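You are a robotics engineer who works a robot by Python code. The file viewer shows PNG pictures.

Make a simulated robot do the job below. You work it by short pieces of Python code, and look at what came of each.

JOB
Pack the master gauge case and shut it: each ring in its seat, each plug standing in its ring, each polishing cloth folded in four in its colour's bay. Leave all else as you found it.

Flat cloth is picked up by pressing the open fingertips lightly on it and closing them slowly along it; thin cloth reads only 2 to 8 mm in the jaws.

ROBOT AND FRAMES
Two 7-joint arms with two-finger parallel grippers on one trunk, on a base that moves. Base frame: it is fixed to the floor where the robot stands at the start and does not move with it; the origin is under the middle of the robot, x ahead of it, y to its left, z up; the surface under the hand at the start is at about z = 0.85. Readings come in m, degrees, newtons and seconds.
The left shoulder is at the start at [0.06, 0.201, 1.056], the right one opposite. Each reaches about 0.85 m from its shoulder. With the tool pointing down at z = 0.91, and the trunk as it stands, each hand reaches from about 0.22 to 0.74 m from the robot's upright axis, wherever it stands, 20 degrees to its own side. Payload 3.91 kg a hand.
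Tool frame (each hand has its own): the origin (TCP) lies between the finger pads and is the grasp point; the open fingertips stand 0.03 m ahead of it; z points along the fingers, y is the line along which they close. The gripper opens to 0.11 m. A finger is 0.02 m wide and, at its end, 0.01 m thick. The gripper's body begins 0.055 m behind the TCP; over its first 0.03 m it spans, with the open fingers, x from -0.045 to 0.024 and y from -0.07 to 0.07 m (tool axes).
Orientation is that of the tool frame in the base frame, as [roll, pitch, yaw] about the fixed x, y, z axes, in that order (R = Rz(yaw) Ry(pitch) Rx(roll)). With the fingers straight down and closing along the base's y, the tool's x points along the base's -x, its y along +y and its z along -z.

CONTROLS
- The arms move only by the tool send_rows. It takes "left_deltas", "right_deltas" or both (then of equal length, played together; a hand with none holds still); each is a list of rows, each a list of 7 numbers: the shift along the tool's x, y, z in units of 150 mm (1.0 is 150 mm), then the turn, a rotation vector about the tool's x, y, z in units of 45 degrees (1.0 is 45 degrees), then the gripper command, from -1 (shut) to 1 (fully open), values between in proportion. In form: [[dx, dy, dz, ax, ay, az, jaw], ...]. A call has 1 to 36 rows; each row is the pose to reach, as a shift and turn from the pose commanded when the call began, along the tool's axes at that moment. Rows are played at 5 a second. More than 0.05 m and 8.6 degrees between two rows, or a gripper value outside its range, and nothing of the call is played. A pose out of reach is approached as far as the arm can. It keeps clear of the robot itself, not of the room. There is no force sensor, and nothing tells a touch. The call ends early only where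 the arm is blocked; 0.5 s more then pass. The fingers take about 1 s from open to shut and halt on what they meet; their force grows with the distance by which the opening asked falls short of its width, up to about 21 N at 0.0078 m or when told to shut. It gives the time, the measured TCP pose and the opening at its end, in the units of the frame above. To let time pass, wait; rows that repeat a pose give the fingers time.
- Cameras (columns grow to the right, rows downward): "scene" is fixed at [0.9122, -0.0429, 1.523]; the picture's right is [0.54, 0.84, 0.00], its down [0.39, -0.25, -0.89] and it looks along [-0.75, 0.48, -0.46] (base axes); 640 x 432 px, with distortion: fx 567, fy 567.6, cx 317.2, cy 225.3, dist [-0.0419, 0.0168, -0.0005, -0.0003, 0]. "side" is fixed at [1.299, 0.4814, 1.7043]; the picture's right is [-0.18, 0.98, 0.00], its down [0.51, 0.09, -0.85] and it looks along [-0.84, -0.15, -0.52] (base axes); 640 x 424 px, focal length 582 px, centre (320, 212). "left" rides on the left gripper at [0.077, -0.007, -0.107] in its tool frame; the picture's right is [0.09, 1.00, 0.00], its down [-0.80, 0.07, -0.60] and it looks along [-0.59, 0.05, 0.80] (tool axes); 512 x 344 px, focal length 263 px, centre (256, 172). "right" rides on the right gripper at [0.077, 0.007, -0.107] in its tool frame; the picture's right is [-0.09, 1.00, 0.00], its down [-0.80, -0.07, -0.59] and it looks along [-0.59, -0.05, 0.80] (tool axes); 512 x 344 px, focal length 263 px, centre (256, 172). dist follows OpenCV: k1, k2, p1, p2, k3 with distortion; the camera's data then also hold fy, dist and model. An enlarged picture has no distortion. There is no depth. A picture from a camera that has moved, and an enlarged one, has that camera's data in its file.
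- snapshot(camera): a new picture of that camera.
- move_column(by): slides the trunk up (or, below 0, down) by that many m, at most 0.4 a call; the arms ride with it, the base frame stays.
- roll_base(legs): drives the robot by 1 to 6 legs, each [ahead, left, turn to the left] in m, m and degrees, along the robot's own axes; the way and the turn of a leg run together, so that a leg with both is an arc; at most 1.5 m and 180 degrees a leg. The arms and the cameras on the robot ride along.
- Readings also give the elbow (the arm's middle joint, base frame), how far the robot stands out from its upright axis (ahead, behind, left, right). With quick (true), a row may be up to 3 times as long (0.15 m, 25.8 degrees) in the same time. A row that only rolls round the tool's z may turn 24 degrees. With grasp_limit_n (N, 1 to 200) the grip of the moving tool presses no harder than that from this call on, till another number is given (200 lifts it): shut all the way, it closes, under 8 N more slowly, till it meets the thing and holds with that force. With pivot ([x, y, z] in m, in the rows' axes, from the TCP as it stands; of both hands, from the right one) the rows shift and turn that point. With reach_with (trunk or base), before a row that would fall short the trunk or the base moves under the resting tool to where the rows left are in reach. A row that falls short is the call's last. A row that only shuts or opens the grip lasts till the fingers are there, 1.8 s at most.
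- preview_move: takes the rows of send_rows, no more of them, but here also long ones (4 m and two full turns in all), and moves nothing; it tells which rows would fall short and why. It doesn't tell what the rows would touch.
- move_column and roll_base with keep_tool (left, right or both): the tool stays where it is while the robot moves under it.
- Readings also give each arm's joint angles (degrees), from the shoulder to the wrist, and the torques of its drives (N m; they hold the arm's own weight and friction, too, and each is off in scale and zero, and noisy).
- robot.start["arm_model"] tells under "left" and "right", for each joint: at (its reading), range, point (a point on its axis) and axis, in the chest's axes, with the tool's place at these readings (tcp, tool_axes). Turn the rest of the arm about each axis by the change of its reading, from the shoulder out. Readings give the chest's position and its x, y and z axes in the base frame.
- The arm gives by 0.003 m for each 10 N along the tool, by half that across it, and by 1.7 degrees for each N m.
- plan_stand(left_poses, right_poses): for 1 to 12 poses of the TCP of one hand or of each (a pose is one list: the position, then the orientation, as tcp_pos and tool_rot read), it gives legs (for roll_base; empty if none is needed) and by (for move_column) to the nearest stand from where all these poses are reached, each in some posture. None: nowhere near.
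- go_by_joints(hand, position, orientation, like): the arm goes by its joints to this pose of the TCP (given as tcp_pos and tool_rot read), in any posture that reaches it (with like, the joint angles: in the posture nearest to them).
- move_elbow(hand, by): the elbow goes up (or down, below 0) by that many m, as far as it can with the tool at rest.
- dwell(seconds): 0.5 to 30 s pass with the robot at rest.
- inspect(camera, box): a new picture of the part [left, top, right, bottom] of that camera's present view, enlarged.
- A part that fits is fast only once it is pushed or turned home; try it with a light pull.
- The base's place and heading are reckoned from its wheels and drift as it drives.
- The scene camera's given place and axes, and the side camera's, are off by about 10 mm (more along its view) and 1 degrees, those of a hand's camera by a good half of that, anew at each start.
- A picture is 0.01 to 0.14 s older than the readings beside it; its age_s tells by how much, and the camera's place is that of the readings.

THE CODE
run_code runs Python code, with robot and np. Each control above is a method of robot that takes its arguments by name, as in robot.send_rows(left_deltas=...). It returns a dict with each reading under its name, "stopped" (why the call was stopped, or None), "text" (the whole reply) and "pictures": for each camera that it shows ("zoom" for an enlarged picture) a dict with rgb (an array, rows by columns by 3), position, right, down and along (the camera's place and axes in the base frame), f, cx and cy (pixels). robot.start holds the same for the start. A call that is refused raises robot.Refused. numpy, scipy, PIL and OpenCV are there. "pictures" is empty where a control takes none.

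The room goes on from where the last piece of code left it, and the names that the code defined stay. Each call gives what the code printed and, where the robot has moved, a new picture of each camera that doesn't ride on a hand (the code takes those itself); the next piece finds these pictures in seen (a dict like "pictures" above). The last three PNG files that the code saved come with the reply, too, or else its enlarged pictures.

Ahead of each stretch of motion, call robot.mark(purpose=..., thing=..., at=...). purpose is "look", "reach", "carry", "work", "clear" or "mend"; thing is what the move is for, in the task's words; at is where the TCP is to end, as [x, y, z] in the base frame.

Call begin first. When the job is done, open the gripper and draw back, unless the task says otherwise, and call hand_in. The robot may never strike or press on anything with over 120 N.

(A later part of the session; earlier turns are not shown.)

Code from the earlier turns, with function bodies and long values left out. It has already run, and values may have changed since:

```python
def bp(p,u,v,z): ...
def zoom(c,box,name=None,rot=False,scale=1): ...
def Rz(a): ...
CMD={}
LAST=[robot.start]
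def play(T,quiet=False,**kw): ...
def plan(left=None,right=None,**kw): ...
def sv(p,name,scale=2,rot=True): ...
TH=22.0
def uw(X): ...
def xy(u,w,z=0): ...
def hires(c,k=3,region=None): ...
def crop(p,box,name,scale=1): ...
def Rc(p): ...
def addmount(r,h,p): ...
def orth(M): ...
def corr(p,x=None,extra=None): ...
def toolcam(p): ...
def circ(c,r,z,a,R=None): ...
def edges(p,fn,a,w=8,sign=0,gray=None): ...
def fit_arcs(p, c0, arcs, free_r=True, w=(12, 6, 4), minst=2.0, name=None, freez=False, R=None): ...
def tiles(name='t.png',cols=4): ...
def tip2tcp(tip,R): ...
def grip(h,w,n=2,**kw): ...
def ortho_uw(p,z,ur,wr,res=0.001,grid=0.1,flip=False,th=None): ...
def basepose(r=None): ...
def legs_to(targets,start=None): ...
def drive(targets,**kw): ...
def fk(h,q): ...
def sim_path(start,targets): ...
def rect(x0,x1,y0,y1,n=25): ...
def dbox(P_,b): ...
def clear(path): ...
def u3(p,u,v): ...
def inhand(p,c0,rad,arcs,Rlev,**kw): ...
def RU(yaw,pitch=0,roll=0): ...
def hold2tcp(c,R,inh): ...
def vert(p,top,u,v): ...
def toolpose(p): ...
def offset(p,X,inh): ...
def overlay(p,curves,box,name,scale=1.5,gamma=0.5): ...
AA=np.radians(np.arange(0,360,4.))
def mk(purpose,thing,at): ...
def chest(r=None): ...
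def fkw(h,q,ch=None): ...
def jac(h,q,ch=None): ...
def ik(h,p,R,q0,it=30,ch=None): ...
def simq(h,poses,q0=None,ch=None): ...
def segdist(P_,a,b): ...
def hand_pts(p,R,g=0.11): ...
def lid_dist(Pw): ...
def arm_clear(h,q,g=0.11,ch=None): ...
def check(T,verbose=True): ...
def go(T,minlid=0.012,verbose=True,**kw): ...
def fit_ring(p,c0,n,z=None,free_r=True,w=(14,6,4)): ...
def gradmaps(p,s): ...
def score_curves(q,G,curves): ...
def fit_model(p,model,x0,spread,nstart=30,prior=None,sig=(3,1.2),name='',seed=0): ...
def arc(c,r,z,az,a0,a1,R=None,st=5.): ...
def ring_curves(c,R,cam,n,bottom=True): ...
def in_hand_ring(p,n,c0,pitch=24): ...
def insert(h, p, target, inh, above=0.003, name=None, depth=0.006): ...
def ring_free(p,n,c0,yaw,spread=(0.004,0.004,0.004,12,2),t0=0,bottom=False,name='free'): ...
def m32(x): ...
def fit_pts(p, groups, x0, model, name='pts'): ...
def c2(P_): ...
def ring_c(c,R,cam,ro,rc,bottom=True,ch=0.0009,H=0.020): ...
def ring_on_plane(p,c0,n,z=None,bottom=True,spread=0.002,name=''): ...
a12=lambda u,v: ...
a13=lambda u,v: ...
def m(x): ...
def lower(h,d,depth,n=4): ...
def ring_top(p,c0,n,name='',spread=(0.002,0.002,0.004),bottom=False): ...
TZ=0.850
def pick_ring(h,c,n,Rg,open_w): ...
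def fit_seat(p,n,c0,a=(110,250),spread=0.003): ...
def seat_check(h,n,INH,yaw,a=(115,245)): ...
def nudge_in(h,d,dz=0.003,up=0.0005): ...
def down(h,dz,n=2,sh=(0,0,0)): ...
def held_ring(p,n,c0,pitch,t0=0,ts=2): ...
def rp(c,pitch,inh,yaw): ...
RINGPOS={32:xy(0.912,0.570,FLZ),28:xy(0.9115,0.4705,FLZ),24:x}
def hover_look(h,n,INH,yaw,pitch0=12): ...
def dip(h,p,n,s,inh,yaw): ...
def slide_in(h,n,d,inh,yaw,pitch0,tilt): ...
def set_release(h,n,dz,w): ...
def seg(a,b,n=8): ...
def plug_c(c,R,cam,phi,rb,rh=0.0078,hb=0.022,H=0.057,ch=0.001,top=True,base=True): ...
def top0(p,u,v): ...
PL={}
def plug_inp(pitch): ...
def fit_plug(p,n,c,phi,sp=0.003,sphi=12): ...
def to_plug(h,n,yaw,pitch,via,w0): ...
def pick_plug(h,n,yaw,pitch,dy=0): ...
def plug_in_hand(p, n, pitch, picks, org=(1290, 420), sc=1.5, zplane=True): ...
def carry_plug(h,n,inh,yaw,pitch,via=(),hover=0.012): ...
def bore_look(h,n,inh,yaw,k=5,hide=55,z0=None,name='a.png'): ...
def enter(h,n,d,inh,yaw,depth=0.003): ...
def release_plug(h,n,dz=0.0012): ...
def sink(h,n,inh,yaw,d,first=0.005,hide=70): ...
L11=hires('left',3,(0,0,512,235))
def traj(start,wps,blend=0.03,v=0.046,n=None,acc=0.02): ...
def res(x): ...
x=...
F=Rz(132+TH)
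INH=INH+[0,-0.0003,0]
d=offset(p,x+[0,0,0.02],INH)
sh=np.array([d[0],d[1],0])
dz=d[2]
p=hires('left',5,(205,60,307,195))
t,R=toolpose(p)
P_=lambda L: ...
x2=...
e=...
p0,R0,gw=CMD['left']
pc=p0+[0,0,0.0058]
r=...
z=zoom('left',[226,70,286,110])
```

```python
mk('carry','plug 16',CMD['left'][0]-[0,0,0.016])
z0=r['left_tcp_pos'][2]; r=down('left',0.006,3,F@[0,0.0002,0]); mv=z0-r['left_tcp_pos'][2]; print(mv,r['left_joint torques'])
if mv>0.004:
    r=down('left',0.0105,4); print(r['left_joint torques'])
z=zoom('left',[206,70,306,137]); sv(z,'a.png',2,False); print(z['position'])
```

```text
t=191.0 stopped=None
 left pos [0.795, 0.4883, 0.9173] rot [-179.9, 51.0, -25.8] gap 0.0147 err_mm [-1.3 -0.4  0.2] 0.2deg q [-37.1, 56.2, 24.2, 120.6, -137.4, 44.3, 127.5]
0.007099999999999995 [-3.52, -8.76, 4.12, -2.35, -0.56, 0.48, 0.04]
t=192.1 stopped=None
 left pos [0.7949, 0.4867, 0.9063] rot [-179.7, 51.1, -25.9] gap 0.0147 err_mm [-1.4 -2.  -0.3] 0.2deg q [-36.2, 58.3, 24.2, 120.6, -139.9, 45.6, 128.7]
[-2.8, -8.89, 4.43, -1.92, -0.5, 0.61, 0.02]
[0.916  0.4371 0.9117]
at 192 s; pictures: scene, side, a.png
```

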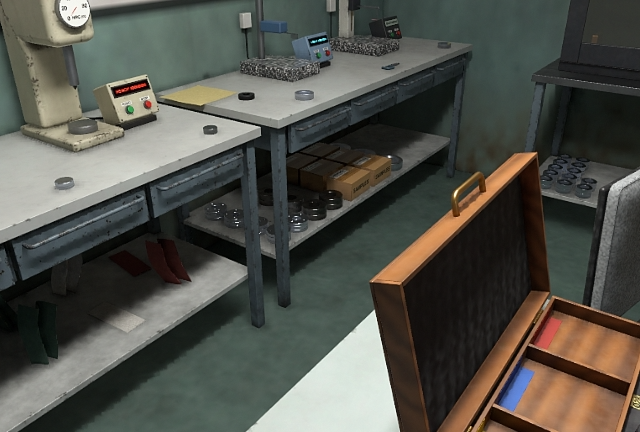

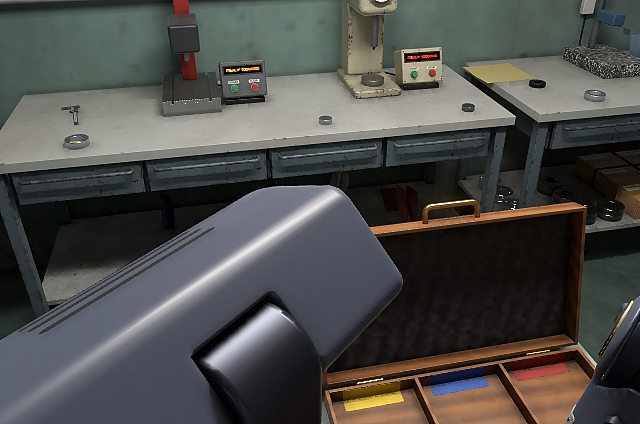

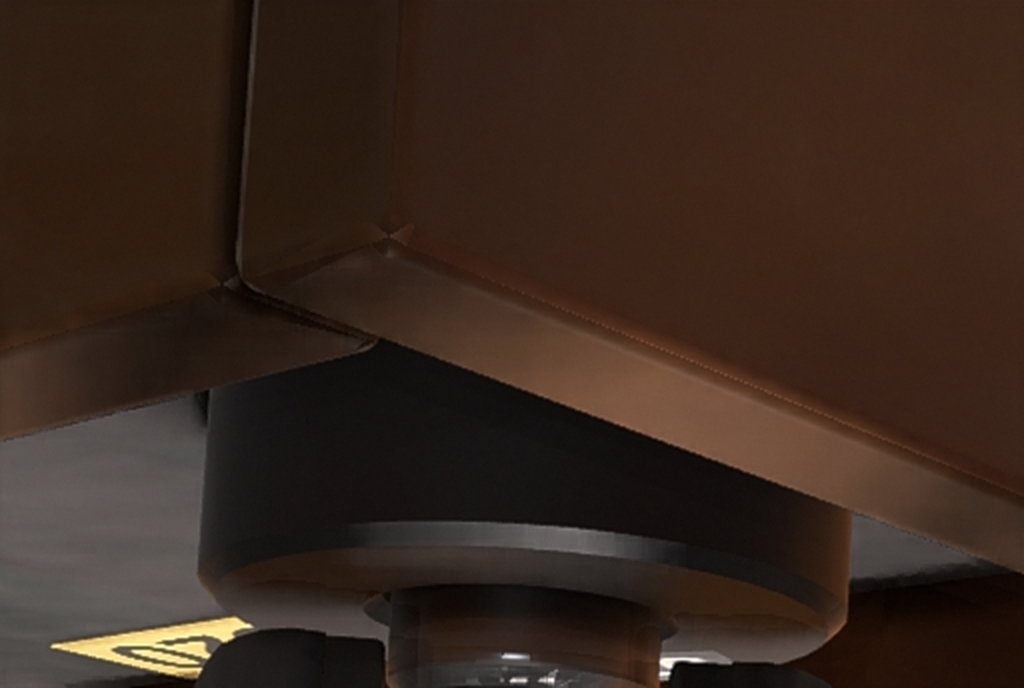

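```python
p0,R0,_=CMD['left']; mk('clear','plug 16',p0+[0,0,0.08])
r=play({'left':[(p0,R0,0.03)]*2})
TL=traj(CMD['left'],[(p0+[0,0,0.075],R0,0.03,0.6),(xy(0.84,-0.02,1.04),RU(150,38),0.03,0.8),(xy(0.82,-0.42,1.12),RU(190,0),0.05)],blend=0.05)
Rg=RU(174,10); g=hold2tcp(PL[32][0],Rg,plug_inp(10)); pre=g+[0,0,0.03]-Rg[:,2]*0.035
TR=traj(CMD['right'],[(xy(0.80,0.10,1.06),RU(170,10),0.04),(pre+[0,0,0.02],Rg,0.04),(pre,Rg,0.04,0.7)],blend=0.06)
print(len(TL),len(TR)); T={'left':TL,'right':[CMD['right']]*7+TR}
def arms_gap(T):
    N=max(len(t) for t in T.values()); Q={h:simq(h,list(T[h])+[T[h][-1]]*(N-len(T[h]))) if h in T else [LAST[0][h+'_joint angles']]*N for h in ('left','right')}; best=9; s=np.linspace(0,1,8)[:,None]
    for i in range(N):
        S={}
        for h in Q:
            p,R,pts=fkw(h,Q[h][i]); g=T[h][min(i,len(T[h])-1)][2] if h in T else CMD[h][2]
            S[h]=(np.vstack([pts[1]+s*(pts[3]-pts[1]),pts[3]+s*(pts[5]-pts[3]),pts[5]+s*(p-R[:,2]*0.12-pts[5]),hand_pts(p,R,g)]),np.r_[[0.065]*8,[0.055]*8,[0.05]*8,[0.005]*(len(hand_pts(p,R,g)))])
        D=np.linalg.norm(S['left'][0][:,None]-S['right'][0],axis=2)-S['left'][1][:,None]-S['right'][1]; best=min(best,D.min())
    return best
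print(arms_gap(T)); ok,out=check(T)
```

```text
t=193.1 stopped=None
 left pos [0.7945, 0.4866, 0.9066] rot [-179.8, 50.9, -25.8] gap 0.0297 err_mm [-1.8 -2.1  0. ] 0.2deg q [-36.3, 58.2, 24.2, 120.5, -139.8, 45.4, 128.6]
19 17
0.08324753957261422
left end q [ 16.   9.   4.  84. -20.  83.   1.] margins [ 90.  62. 122.  29.  26.  32.  44.] lid 0.198 elbow [ 1.13 -0.37  1.36] maxstep 13
right end q [-22.  50.  10.  74. -36.  63.  51.] margins [ 96.  68. 130.  46. 128.  51. 121.] lid 0.088 elbow [0.95 0.14 1.29] maxstep 7
24 rows: every row is in reach
at 193 s; pictures: scene, side
```

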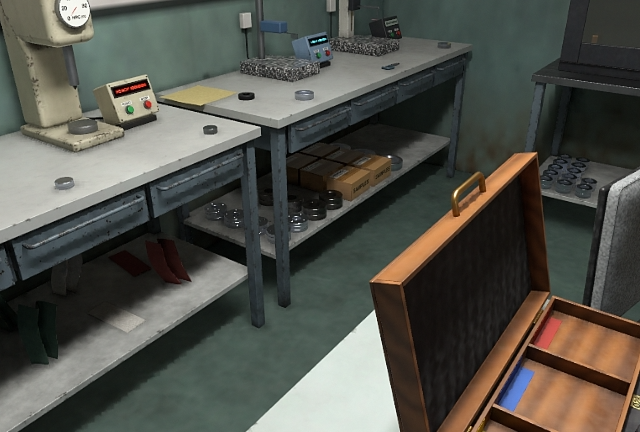

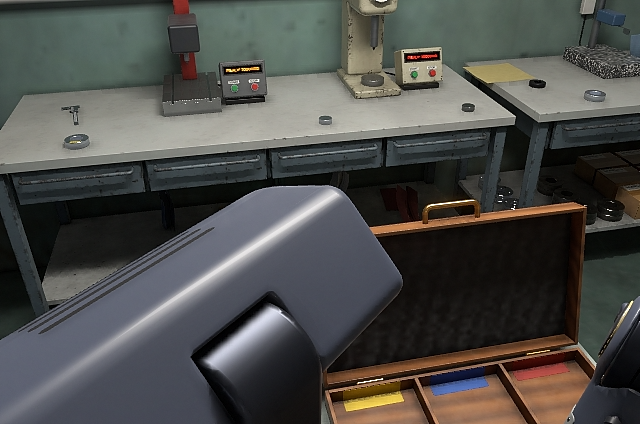

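```python
mk('reach','plug 32',g); r=go(T,verbose=False)
R20=hires('right',4,(20,20,340,195)); crop(R20,(80,80,1360,780),'r.png',1.1)
PL[32]=fit_plug(R20,32,*PL[32])
q=corr(L11); c=bp(q,1536-1229,1032-449,TZ+0.056); c[2]=TZ; print(uw(c)); PL[28]=fit_plug(R20,28,c,30,0.004,30); tiles()
```

```text
t=199.1 stopped=None
 left pos [0.9184, -0.0817, 1.1209] rot [-179.9, 0.2, 32.1] gap 0.0496 err_mm [0.8 0.5 0.9] 0.2deg q [14.5, 8.8, 2.9, 84.6, -20.2, 82.6, 1.6]
 right pos [0.6621, 0.2195, 0.9802] rot [-179.9, 10.0, 16.0] gap 0.0401 err_mm [0.9 0.2 2. ] 0.1deg q [-21.6, 49.8, 11.3, 74.5, -36.2, 62.7, 50.7]
plug 32 [ 0.6845 -0.0436  0.85  ] phi 23.5 [np.float64(-87.7), np.float64(-87.7), np.float64(-87.7)]
[0.6558 0.0585 0.85  ]
plug 28 [0.6576 0.0589 0.849 ] phi 35.4 [np.float64(-76.0), np.float64(-76.0), np.float64(-76.0)]
at 199 s; pictures: scene, side, r.png, t.png
```

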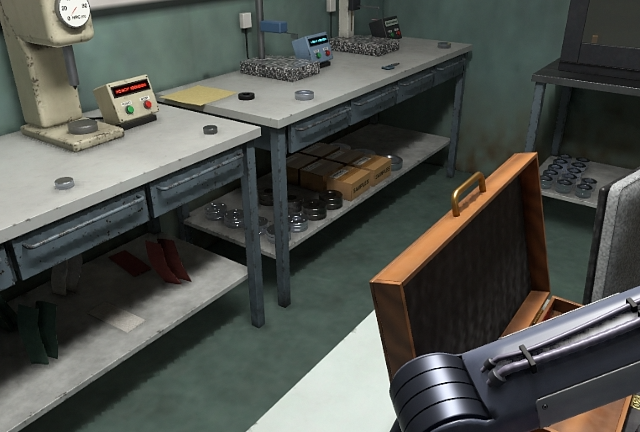

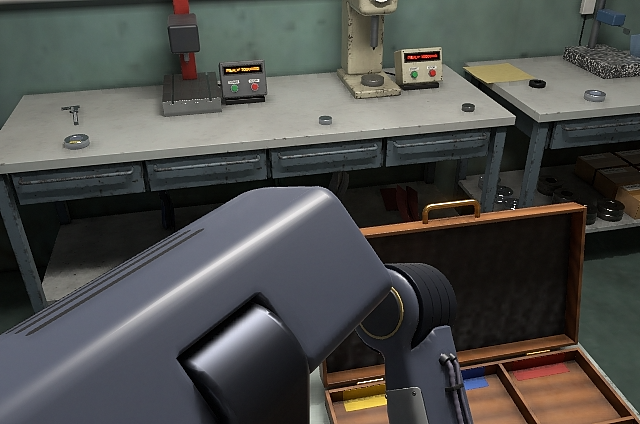

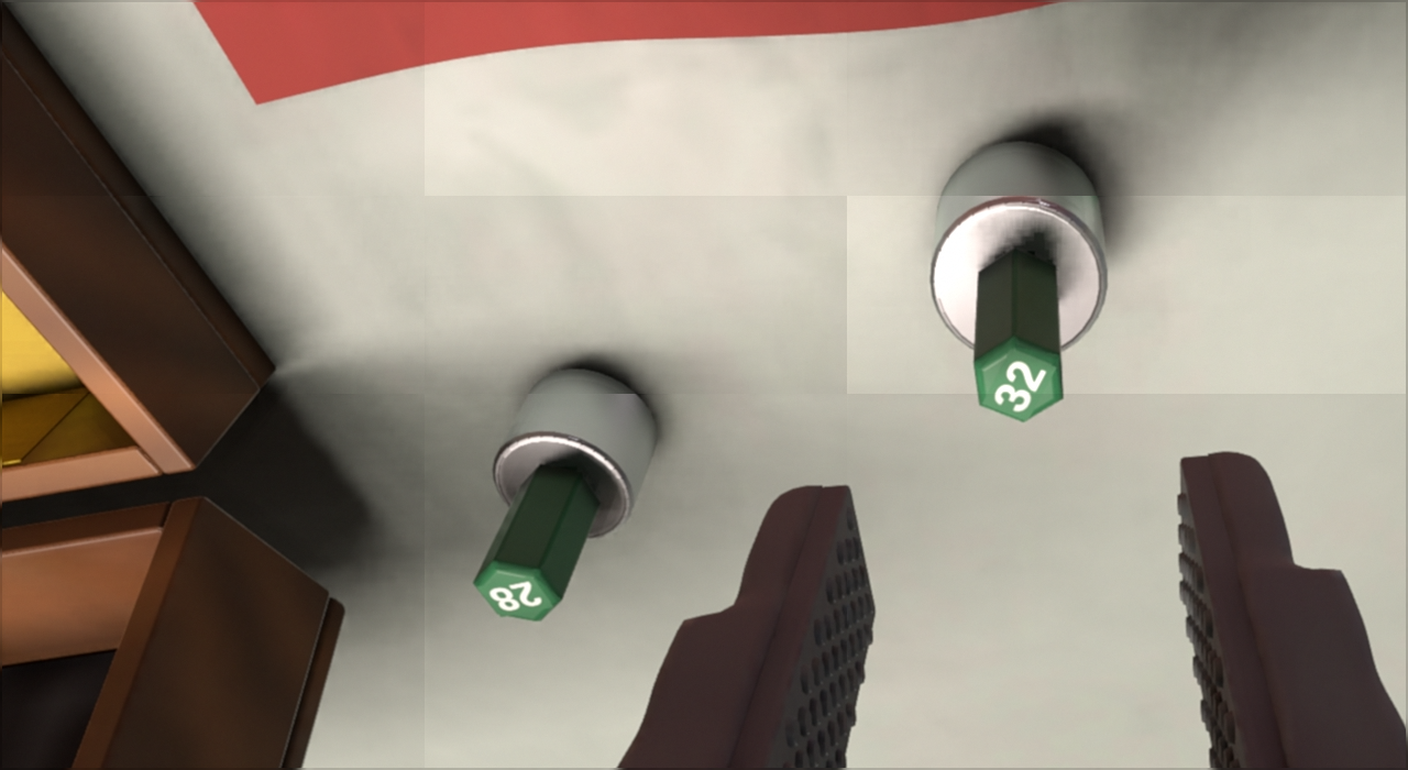

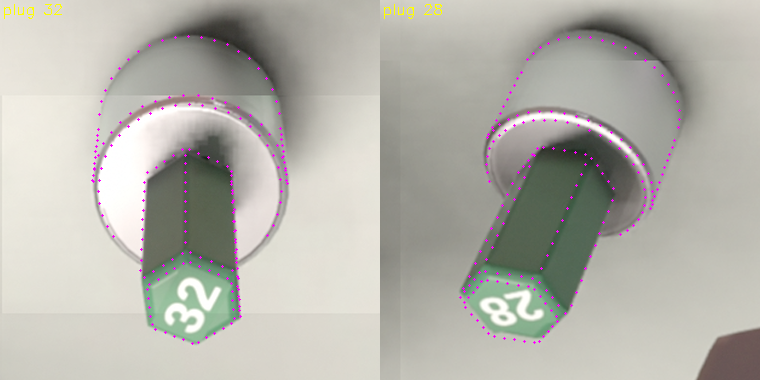

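```python
def pick_plug(h,n,yaw,pitch,dy=0):
    Rg=RU(yaw,pitch); c=PL[n][0].copy(); c[2]=TZ-0.0005; g=hold2tcp(c,Rg,plug_inp(pitch))+Rg[:,1]*dy
    go(plan(**{h:[(g+[0,0,0.028],Rg,0.032,0.6),(g,Rg,0.032,0.4)]},blend=0.012),verbose=False)
    r=grip(h,0.0,3); p=hires(h,6,(215,65,300,180)); t,R=toolpose(p); inh=plug_inp(pitch); cam=corr(p)['position']
    overlay(p,[],(1290,390,1800,1080),'a.png',1.5,0.7); return g,Rg,p
g,Rg,Hp=pick_plug('right',32,174,10)
```

```text
t=200.2 stopped=None
 right pos [0.6544, 0.216, 0.9131] rot [-179.9, 9.9, 16.0] gap 0.0324 err_mm [ 0.1 -1.  -0.1] 0.1deg q [-20.3, 55.8, 8.8, 75.8, -38.1, 54.9, 52.3]
t=201.3 stopped=None
 right pos [0.6543, 0.2158, 0.9132] rot [-179.9, 9.8, 16.1] gap 0.0132 err_mm [-0.  -1.2  0. ] 0.2deg q [-20.3, 55.9, 8.8, 75.7, -38.1, 55.1, 52.2]
at 201 s; pictures: scene, side, a.png
```

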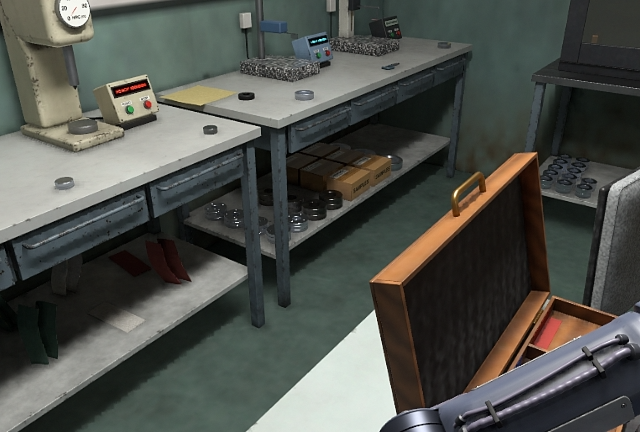

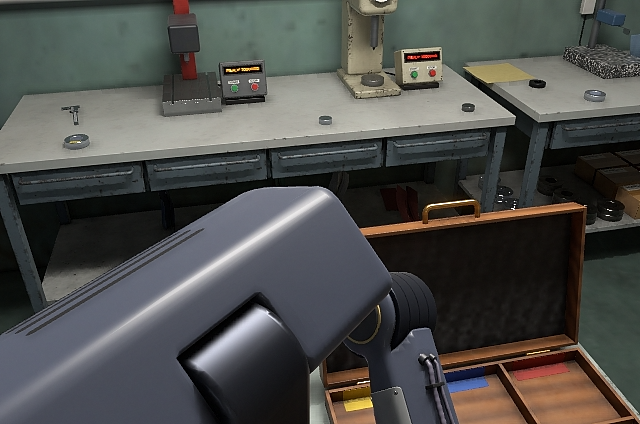

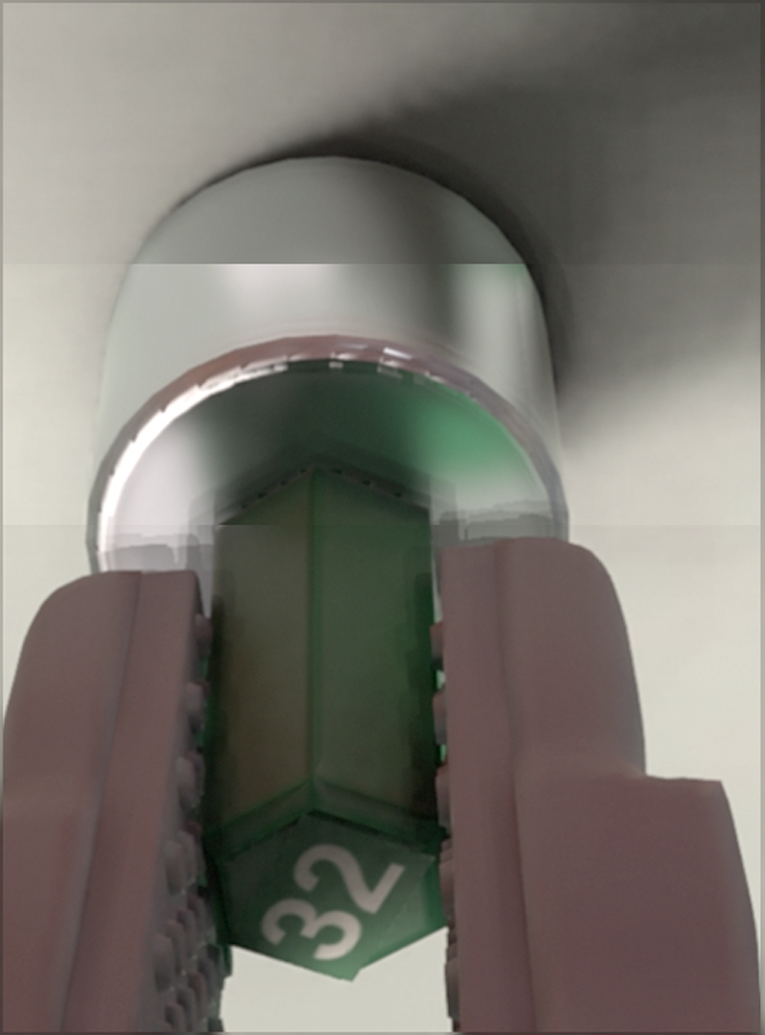

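```python
INH,rb=plug_in_hand(Hp,32,10,[[(325,156),(180,204),(480,207),(130,267),(527,265)],[(330,335),(87,540),(569,520),(170,384),(490,386)],(314,464),(314,778)],org=(1290,390))
def carry_plug(h,n,inh,yaw,pitch,via=(),hover=0.012,lift=None):
    g,Rg,_=CMD[h]; Rs=RU(yaw,pitch); top=RINGPOS[n].copy(); top[2]=0.8772; hv=hold2tcp(top+[0,0,hover],Rs,inh)
    mk('carry','plug %d'%n,hv-[0,0,0.02+hover])
    r=go(plan(**{h:[(g+[0,0,0.012],Rg,0,0.3)]}),verbose=False); assert r[h+'_finger_gap']>0.011
    return go(plan(**{h:[(g+(np.array([0,0,0.11]) if lift is None else lift),Rg,0,0.8)]+list(via)+[(hv+[0,0,0.085],Rs,0),(hv,Rs,0,0.6)]},blend=0.035))
r=carry_plug('right',32,INH,140,9.9,via=[(xy(0.79,0.06,1.03),RU(168,10),0)]); p,top,d=bore_look('right',32,INH,140,z0=0.8572); print(r['right_joint torques'])
```

```text
in hand [0.0085 0.     0.0643] tilt -0.1 rb 0.0161 z 0.8498 [ 0.5  0.7  1.1 -0.5  0.5  0.  -0.5 -0.5 -0.3 -0.   0.7 -3.   0.4  1.3
 -0.1  0.8 -0.3]
t=202.2 stopped=None
 right pos [0.6538, 0.216, 0.9258] rot [-179.9, 9.8, 16.1] gap 0.0132 err_mm [-0.5 -1.   0.6] 0.2deg q [-19.7, 55.0, 10.5, 75.2, -38.8, 56.9, 52.4]
right end q [ 40.  21. -15.  86.  -4.  48. -14.] margins [ 89.  64. 132.  43. 125.  48. 119.] lid 0.089 elbow [1.1  0.34 1.32] maxstep 10
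22 rows: every row is in reach
t=207.8 stopped=None
 right pos [0.6356, 0.8703, 0.9558] rot [-180.0, 9.9, -18.0] gap 0.0132 err_mm [1.  1.  1.8] 0.0deg q [40.1, 20.9, -15.7, 86.2, -4.4, 47.6, -14.0]
ring [0.9112 0.5713 0.8571] [np.float64(-84.0), np.float64(-84.0), np.float64(-84.0)] offset fwd,left,up [  1.65   0.65 -13.37]
[-3.45, -13.24, 0.97, -5.23, 0.01, -0.5, 0.02]
at 208 s; pictures: scene, side, a.png
```

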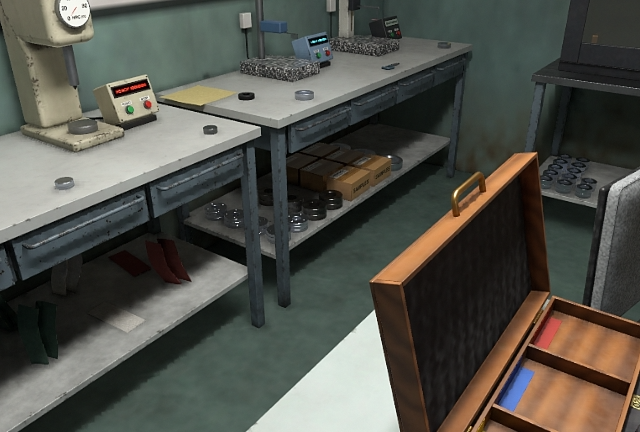

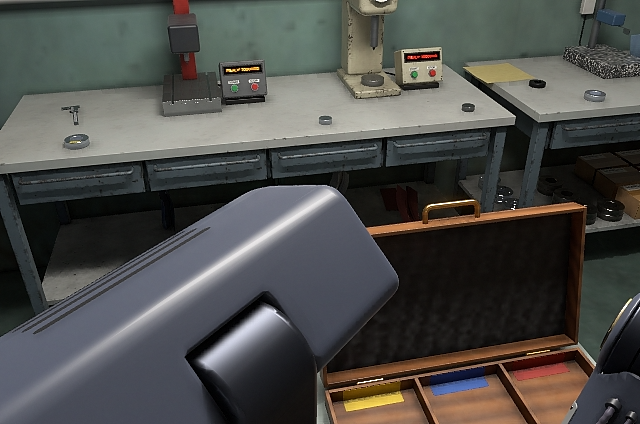

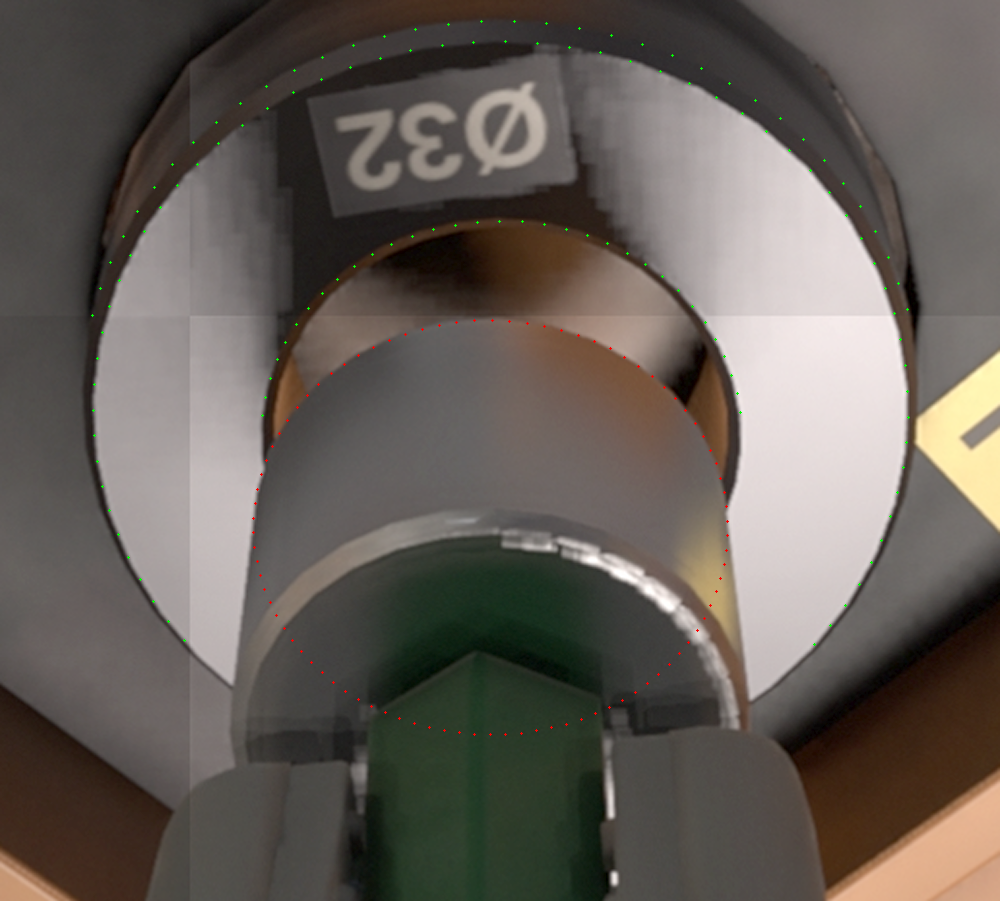

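```python
F=Rz(140+TH); p,top,d=enter('right',32,d+F@[0.0002,-0.0001,0],INH,140,0.004)
```

```text
t=209.2 stopped=None
 right pos [0.6328, 0.8698, 0.937] rot [-179.9, 9.8, -18.0] gap 0.0132 err_mm [0.1 0.4 0.4] 0.1deg q [40.6, 23.0, -15.6, 86.7, -4.0, 45.1, -14.2]
[-3.58, -12.71, 1.46, -5.09, 0.16, -0.48, 0.02]
ring [0.9113 0.5713 0.857 ] [np.float64(-75.4), np.float64(-75.4), np.float64(-75.4)] offset fwd,left,up [-0.39 -0.28  4.56]
at 209 s; pictures: scene, side, a.png
```

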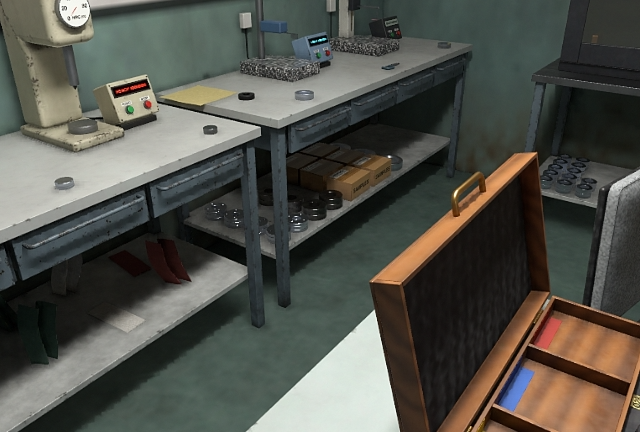

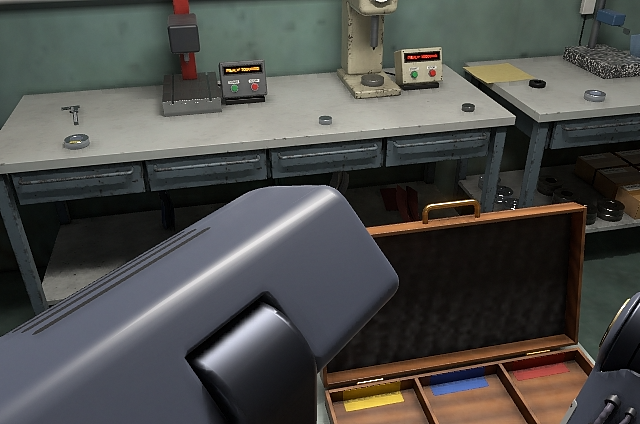

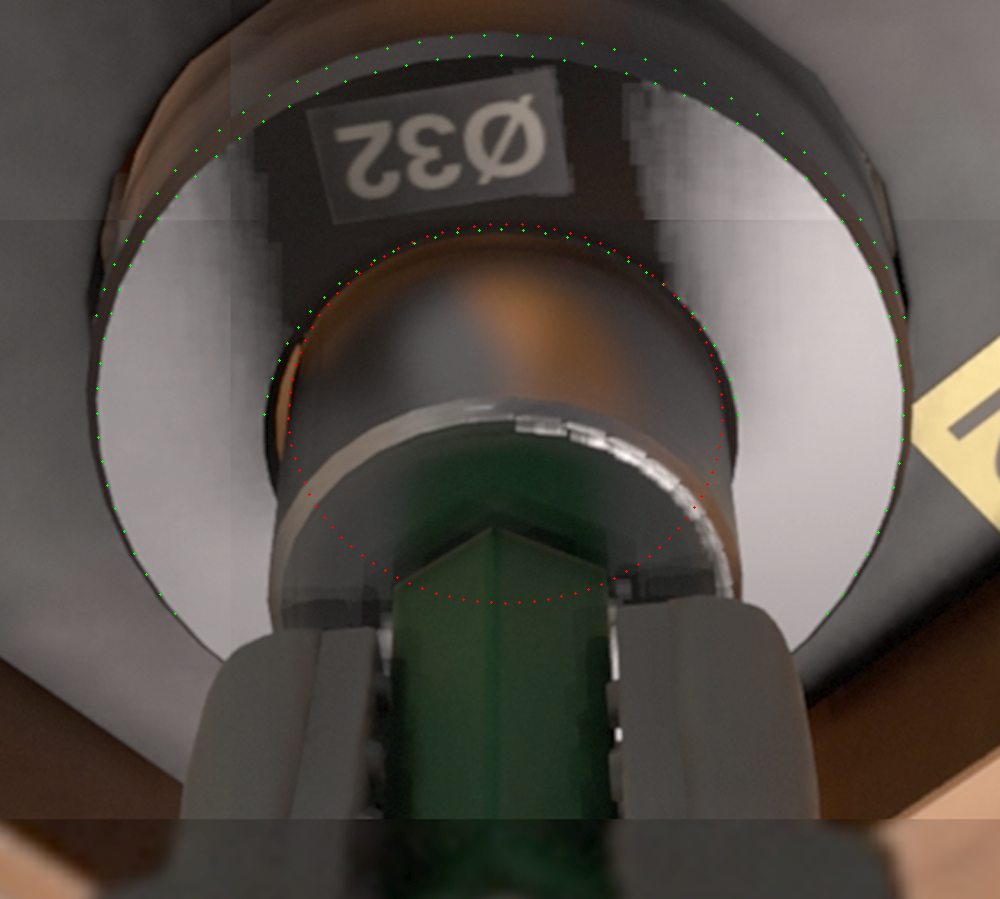

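```python
mk('carry','plug 32',CMD['right'][0]-[0,0,0.0157])
p,top,d=sink('right',32,INH,140,d)
```

```text
t=210.2 stopped=None
 right pos [0.6318, 0.8692, 0.9318] rot [-179.9, 9.8, -18.0] gap 0.0132 err_mm [-1.  -0.4  0.2] 0.1deg q [40.7, 23.5, -15.6, 86.9, -3.9, 44.4, -14.2]
moved 5.2 [-4.0, -12.59, 1.76, -4.94, 0.32, -0.43, 0.01]
t=211.3 stopped=None
 right pos [0.6335, 0.8708, 0.9231] rot [-179.9, 9.8, -18.0] gap 0.0132 err_mm [0.7 1.2 1.9] 0.1deg q [41.1, 24.4, -15.5, 87.3, -3.6, 43.0, -14.5]
[-3.4, -12.65, 1.98, -5.17, 0.41, -0.35, -0.05]
ring [0.9108 0.5712 0.8569] [np.float64(-68.0), np.float64(-68.0), np.float64(-68.0)] offset fwd,left,up [-0.44 -0.38 18.91]
at 211 s; pictures: scene, side, a.png
```

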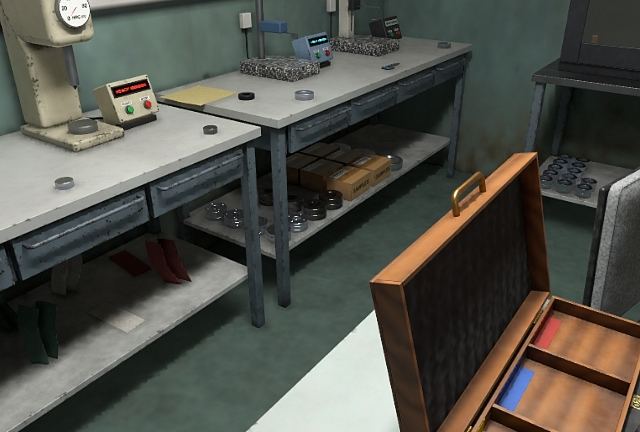

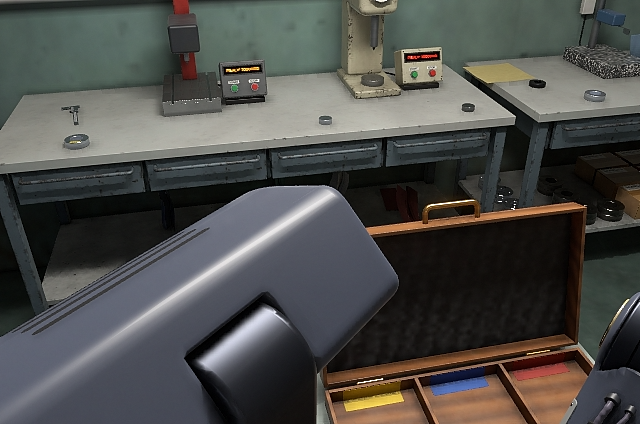

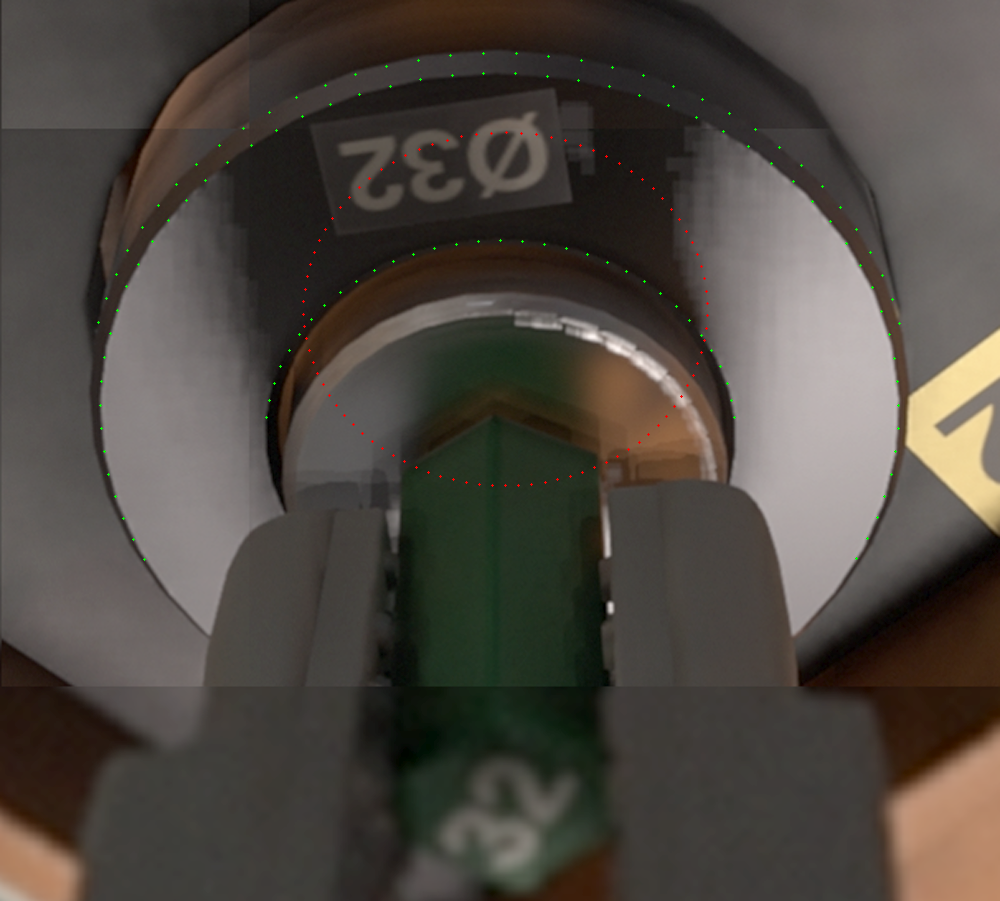

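```python
r=release_plug('right',32,0.001)
for yaw,pitch in [(125,10),(125,15),(125,20),(185,10),(185,20)]:
    Rg=RU(yaw,pitch); g=hold2tcp(PL[28][0],Rg,plug_inp(pitch)); pre=g+[0,0,0.03]-Rg[:,2]*0.035
    p0,R0,_=CMD['right']
    T=plan(right=[(p0+[0,0,0.09],R0,0.028,0.7),(xy(0.80,0.10,1.05),RU(yaw,pitch),0.04),(pre+[0,0,0.02],Rg,0.04),(pre,Rg,0.04,0.7),(g+[0,0,0.028],Rg,0.032),(g,Rg,0.032)],blend=0.05)
    print(yaw,pitch,uw(g)); check(T)
```

```text
t=212.6 stopped=None
 right pos [0.633, 0.8692, 0.9199] rot [-179.9, 9.8, -18.0] gap 0.0284 err_mm [ 0.2 -0.4 -0.3] 0.1deg q [41.2, 24.7, -15.5, 87.1, -3.5, 43.0, -14.5]
125 10 [0.6596 0.056  0.9127]
right end q [-15.  56.   2.  70. -35.  61.  88.] margins [ 88.  62. 131.  45. 129.  45.  83.] lid 0.032 elbow [0.92 0.16 1.26] maxstep 11
20 rows: every row is in reach
125 15 [0.6605 0.0546 0.9123]
right end q [-17.  56.   2.  72. -41.  61.  94.] margins [ 88.  62. 131.  43. 123.  46.  78.] lid 0.032 elbow [0.93 0.15 1.26] maxstep 12
20 rows: every row is in reach
125 20 [0.6615 0.0533 0.9118]
right end q [-18.  56.   3.  74. -48.  61. 100.] margins [ 88.  62. 131.  41. 116.  46.  72.] lid 0.032 elbow [0.93 0.14 1.26] maxstep 13
20 rows: every row is in reach
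185 10 [0.661  0.0592 0.9127]
right end q [ -9.  51.   8.  77. -35.  51.  27.] margins [ 88.  67. 131.  44. 129.  55. 145.] lid 0.000 elbow [0.93 0.2  1.27] maxstep 9
20 rows: every row is in reach
185 20 [0.6644 0.0595 0.9118]
right end q [ -9.  47.   7.  88. -45.  38.  38.] margins [ 88.  71. 131.  38. 119.  61. 134.] lid 0.000 elbow [0.95 0.2  1.29] maxstep 8
20 rows: every row is in reach
at 213 s; pictures: scene, side
```

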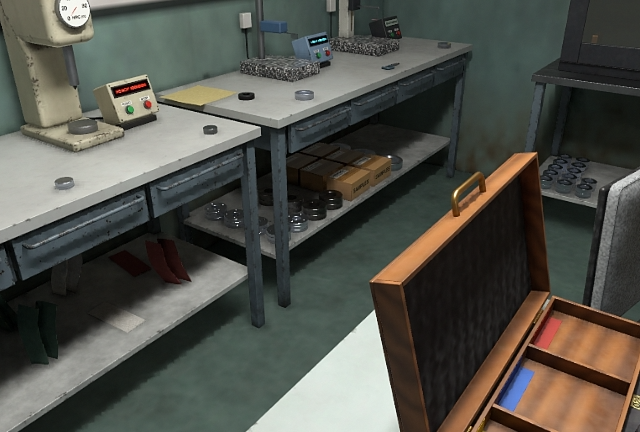

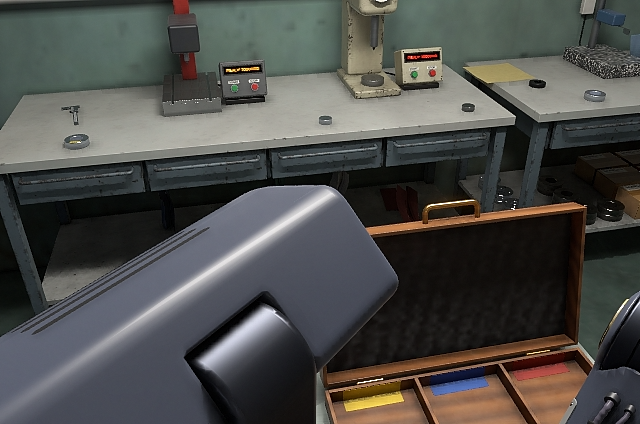

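```python
Hq=to_plug('right',28,125,10,[(xy(0.80,0.10,1.05),RU(130,10),0.04)],0.028)
print(uw(PL[28][0]),PL[28][1])
```

```text
right end q [-18.  51.   3.  68. -33.  69.  86.] margins [ 88.  67. 131.  44. 131.  44.  85.] lid 0.039 elbow [0.94 0.16 1.28] maxstep 10
19 rows: every row is in reach
t=217.7 stopped=None
 right pos [0.5948, 0.2954, 0.9754] rot [-180.0, 9.9, -32.8] gap 0.0405 err_mm [-0.8 -0.3 -1.8] 0.2deg q [-17.7, 50.5, 2.9, 68.0, -33.1, 69.2, 86.2]
plug 28 [0.6591 0.06   0.8494] phi 31.9 [np.float64(-70.6), np.float64(-70.4), np.float64(-70.4)]
[0.6591 0.06   0.8494] 31.920654876643496
at 218 s; pictures: scene, side, 662_zoom.png, 663_zoom.png
```

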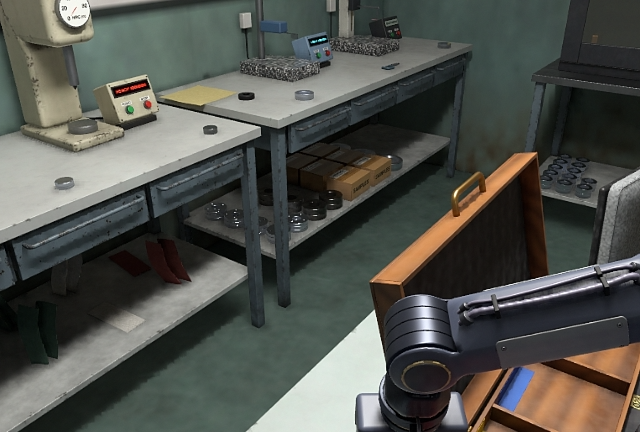

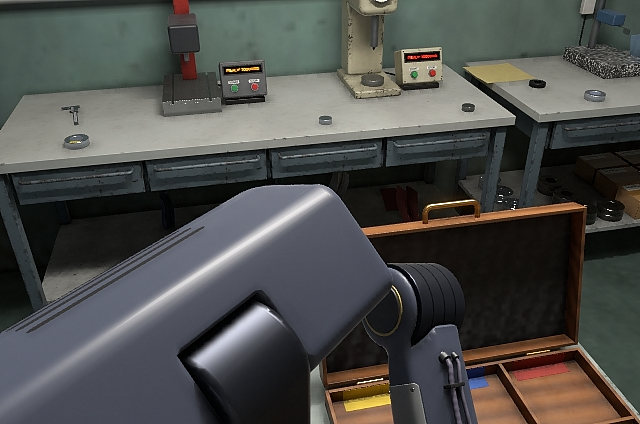

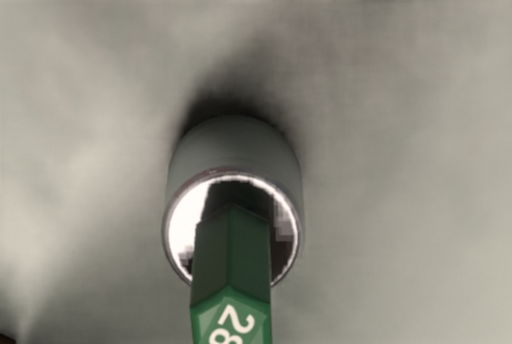

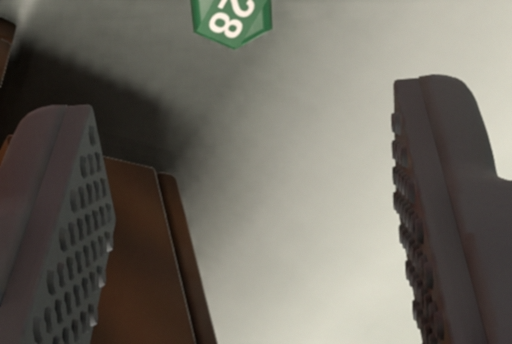

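```python
g,Rg,Hp=pick_plug('right',28,122,10)
```

```text
t=219.0 stopped=None
 right pos [0.5901, 0.3011, 0.9146] rot [180.0, 10.0, -36.3] gap 0.0324 err_mm [-1.4  0.6  1.4] 0.3deg q [-16.2, 55.1, 0.4, 70.9, -33.6, 61.3, 90.7]
t=220.1 stopped=None
 right pos [0.5903, 0.3, 0.9147] rot [-179.9, 9.9, -36.2] gap 0.0135 err_mm [-1.2 -0.5  1.5] 0.3deg q [-16.3, 55.1, 0.4, 70.8, -33.6, 61.5, 90.7]
at 220 s; pictures: scene, side, a.png
```

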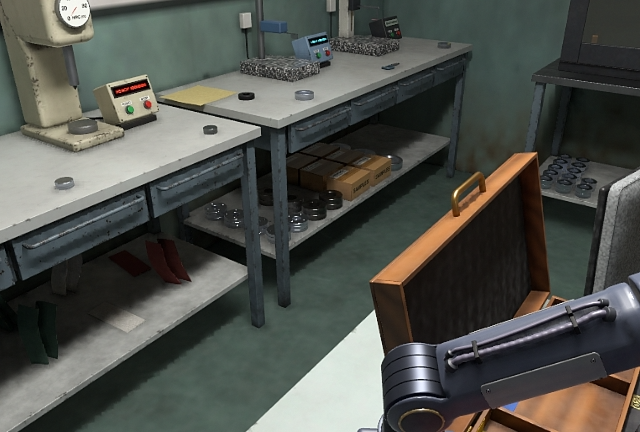

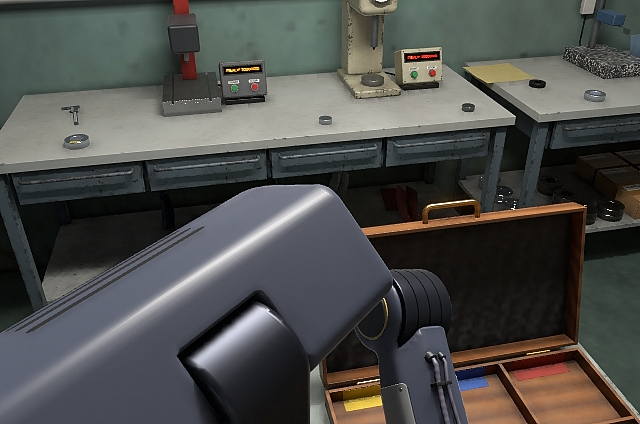

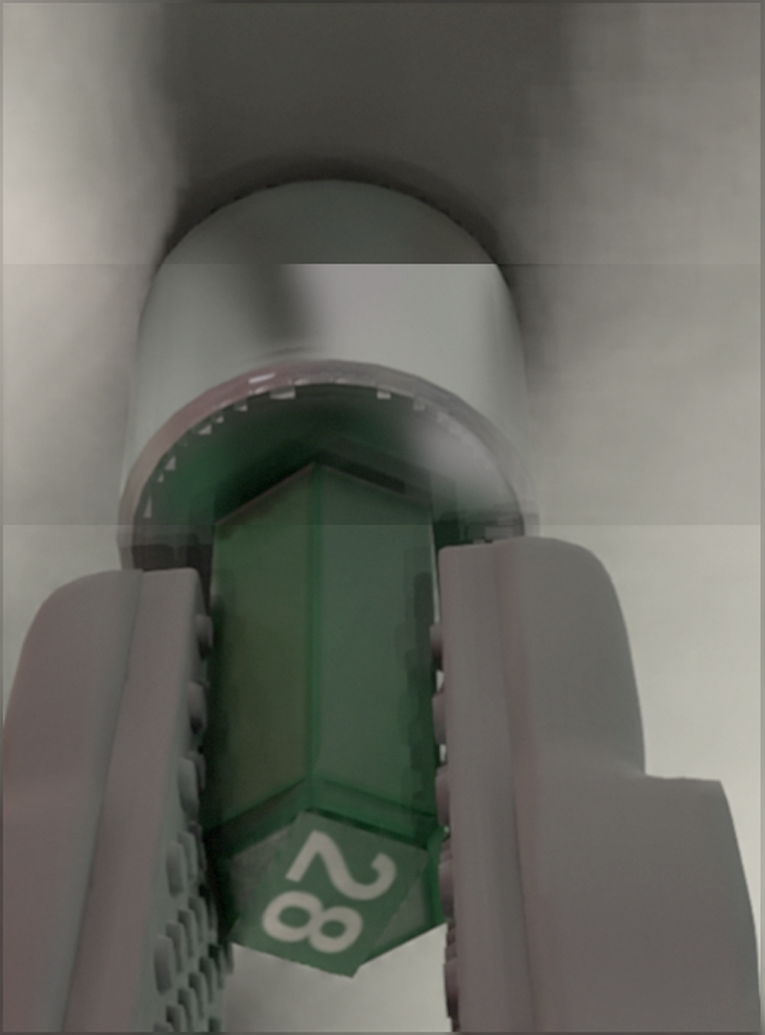

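```python
INH,rb=plug_in_hand(Hp,28,10,[[(175,244),(220,207),(270,186),(330,179),(390,189),(440,211),(485,250)],[(125,505),(160,437),(210,392),(270,366),(325,359),(390,368),(450,395),(495,440),(528,497)],(316,463),(313,776)],org=(1290,390))
r=carry_plug('right',28,INH,135,10,via=[(xy(0.80,0.10,1.02),RU(125,10),0)],lift=xy(0.03,-0.005,0)+[0,0,0.10])
p,top,d=bore_look('right',28,INH,135,z0=0.8572)
```

```text
in hand [ 0.009  -0.0001  0.0643] tilt 0.5 rb 0.0138 z 0.8496 [ 0.3  0.5  0.7  0.7  0.6  0.9  1.2 -1.4 -1.6 -0.2  0.8  1.   0.6 -0.2
 -2.1 -1.3 -0.4 -4.2  0.9  1.4  0.9 -0.3 -0.5]
t=220.9 stopped=None
 right pos [0.5918, 0.3013, 0.9254] rot [-180.0, 9.9, -36.2] gap 0.0135 err_mm [0.3 0.8 0.2] 0.2deg q [-16.7, 54.0, 0.5, 70.8, -33.2, 62.6, 90.4]
right end q [ 24.  13. -21. 105. -15.  40.   8.] margins [105.  65. 126.  42. 131.  46.  81.] lid 0.031 elbow [1.13 0.3  1.36] maxstep 11
18 rows: every row is in reach
t=225.6 stopped=None
 right pos [0.6713, 0.7762, 0.9567] rot [-179.9, 9.8, -23.3] gap 0.0135 err_mm [ 0.4 -0.6  2.6] 0.4deg q [22.7, 12.4, -21.9, 104.6, -15.0, 40.8, 8.9]
ring [0.9108 0.4698 0.8561] [np.float64(-84.8), np.float64(-84.8), np.float64(-84.8)] offset fwd,left,up [  0.62   1.27 -13.34]
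at 226 s; pictures: scene, side, a.png
```

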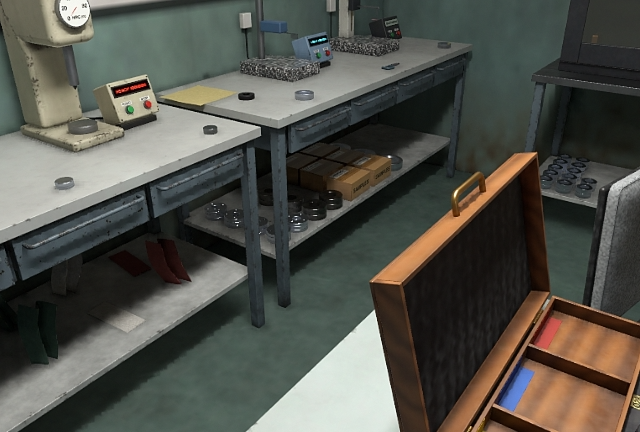

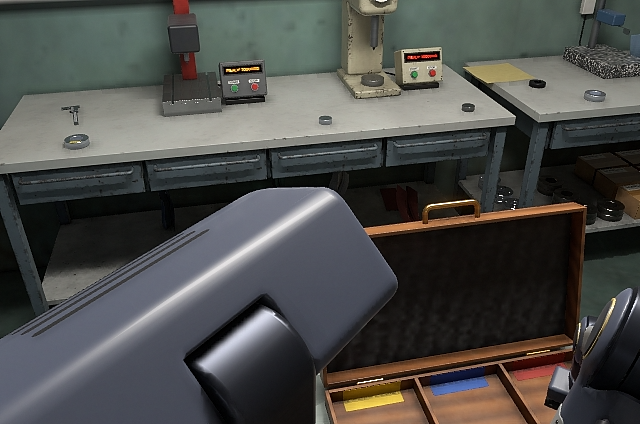

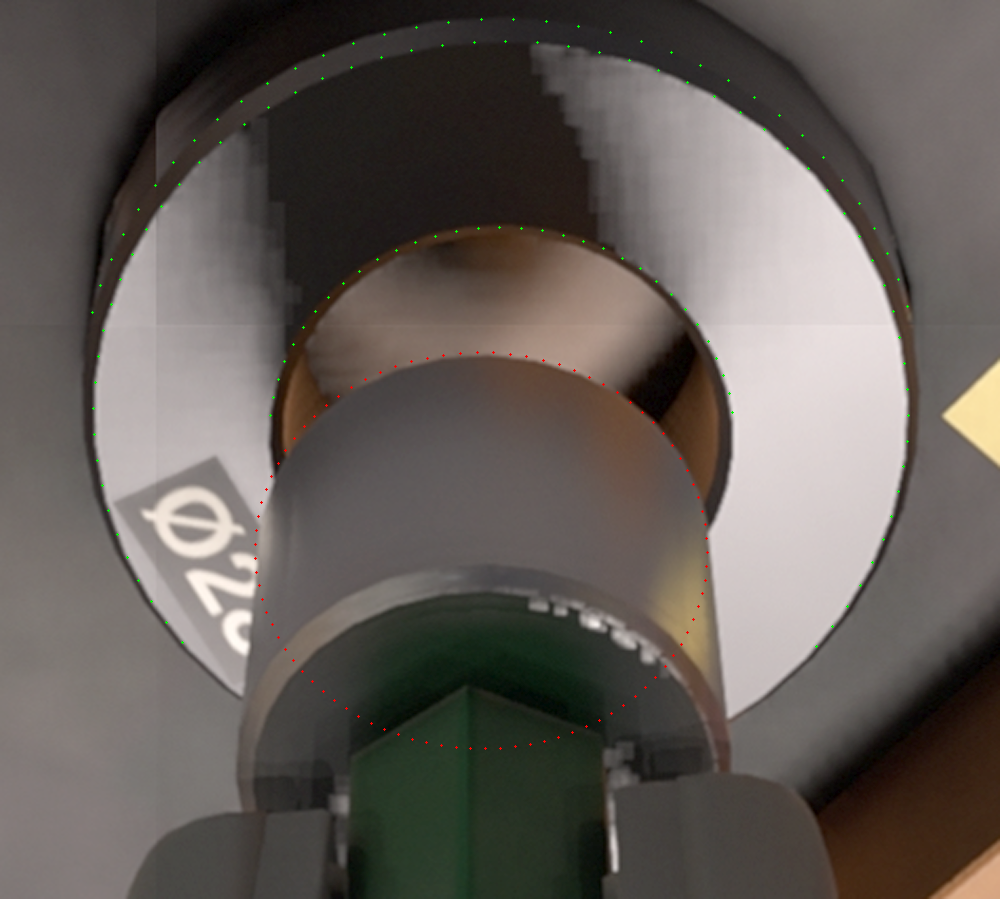

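```python
F=Rz(135+TH)[:,0]
p,top,d=enter('right',28,d+F*0.0002,INH,135,0.004)
```

```text
t=226.9 stopped=None
 right pos [0.67, 0.7758, 0.9374] rot [-179.8, 9.8, -23.2] gap 0.0135 err_mm [ 0.3 -0.1  0.6] 0.4deg q [23.5, 14.7, -21.9, 105.3, -14.3, 37.8, 8.7]
[-3.17, -9.43, 1.68, -4.37, 0.0, -0.58, 0.03]
ring [0.91   0.4701 0.8579] [np.float64(-74.8), np.float64(-74.8), np.float64(-74.8)] offset fwd,left,up [-0.08  0.05  4.29]
at 227 s; pictures: scene, side, a.png
```

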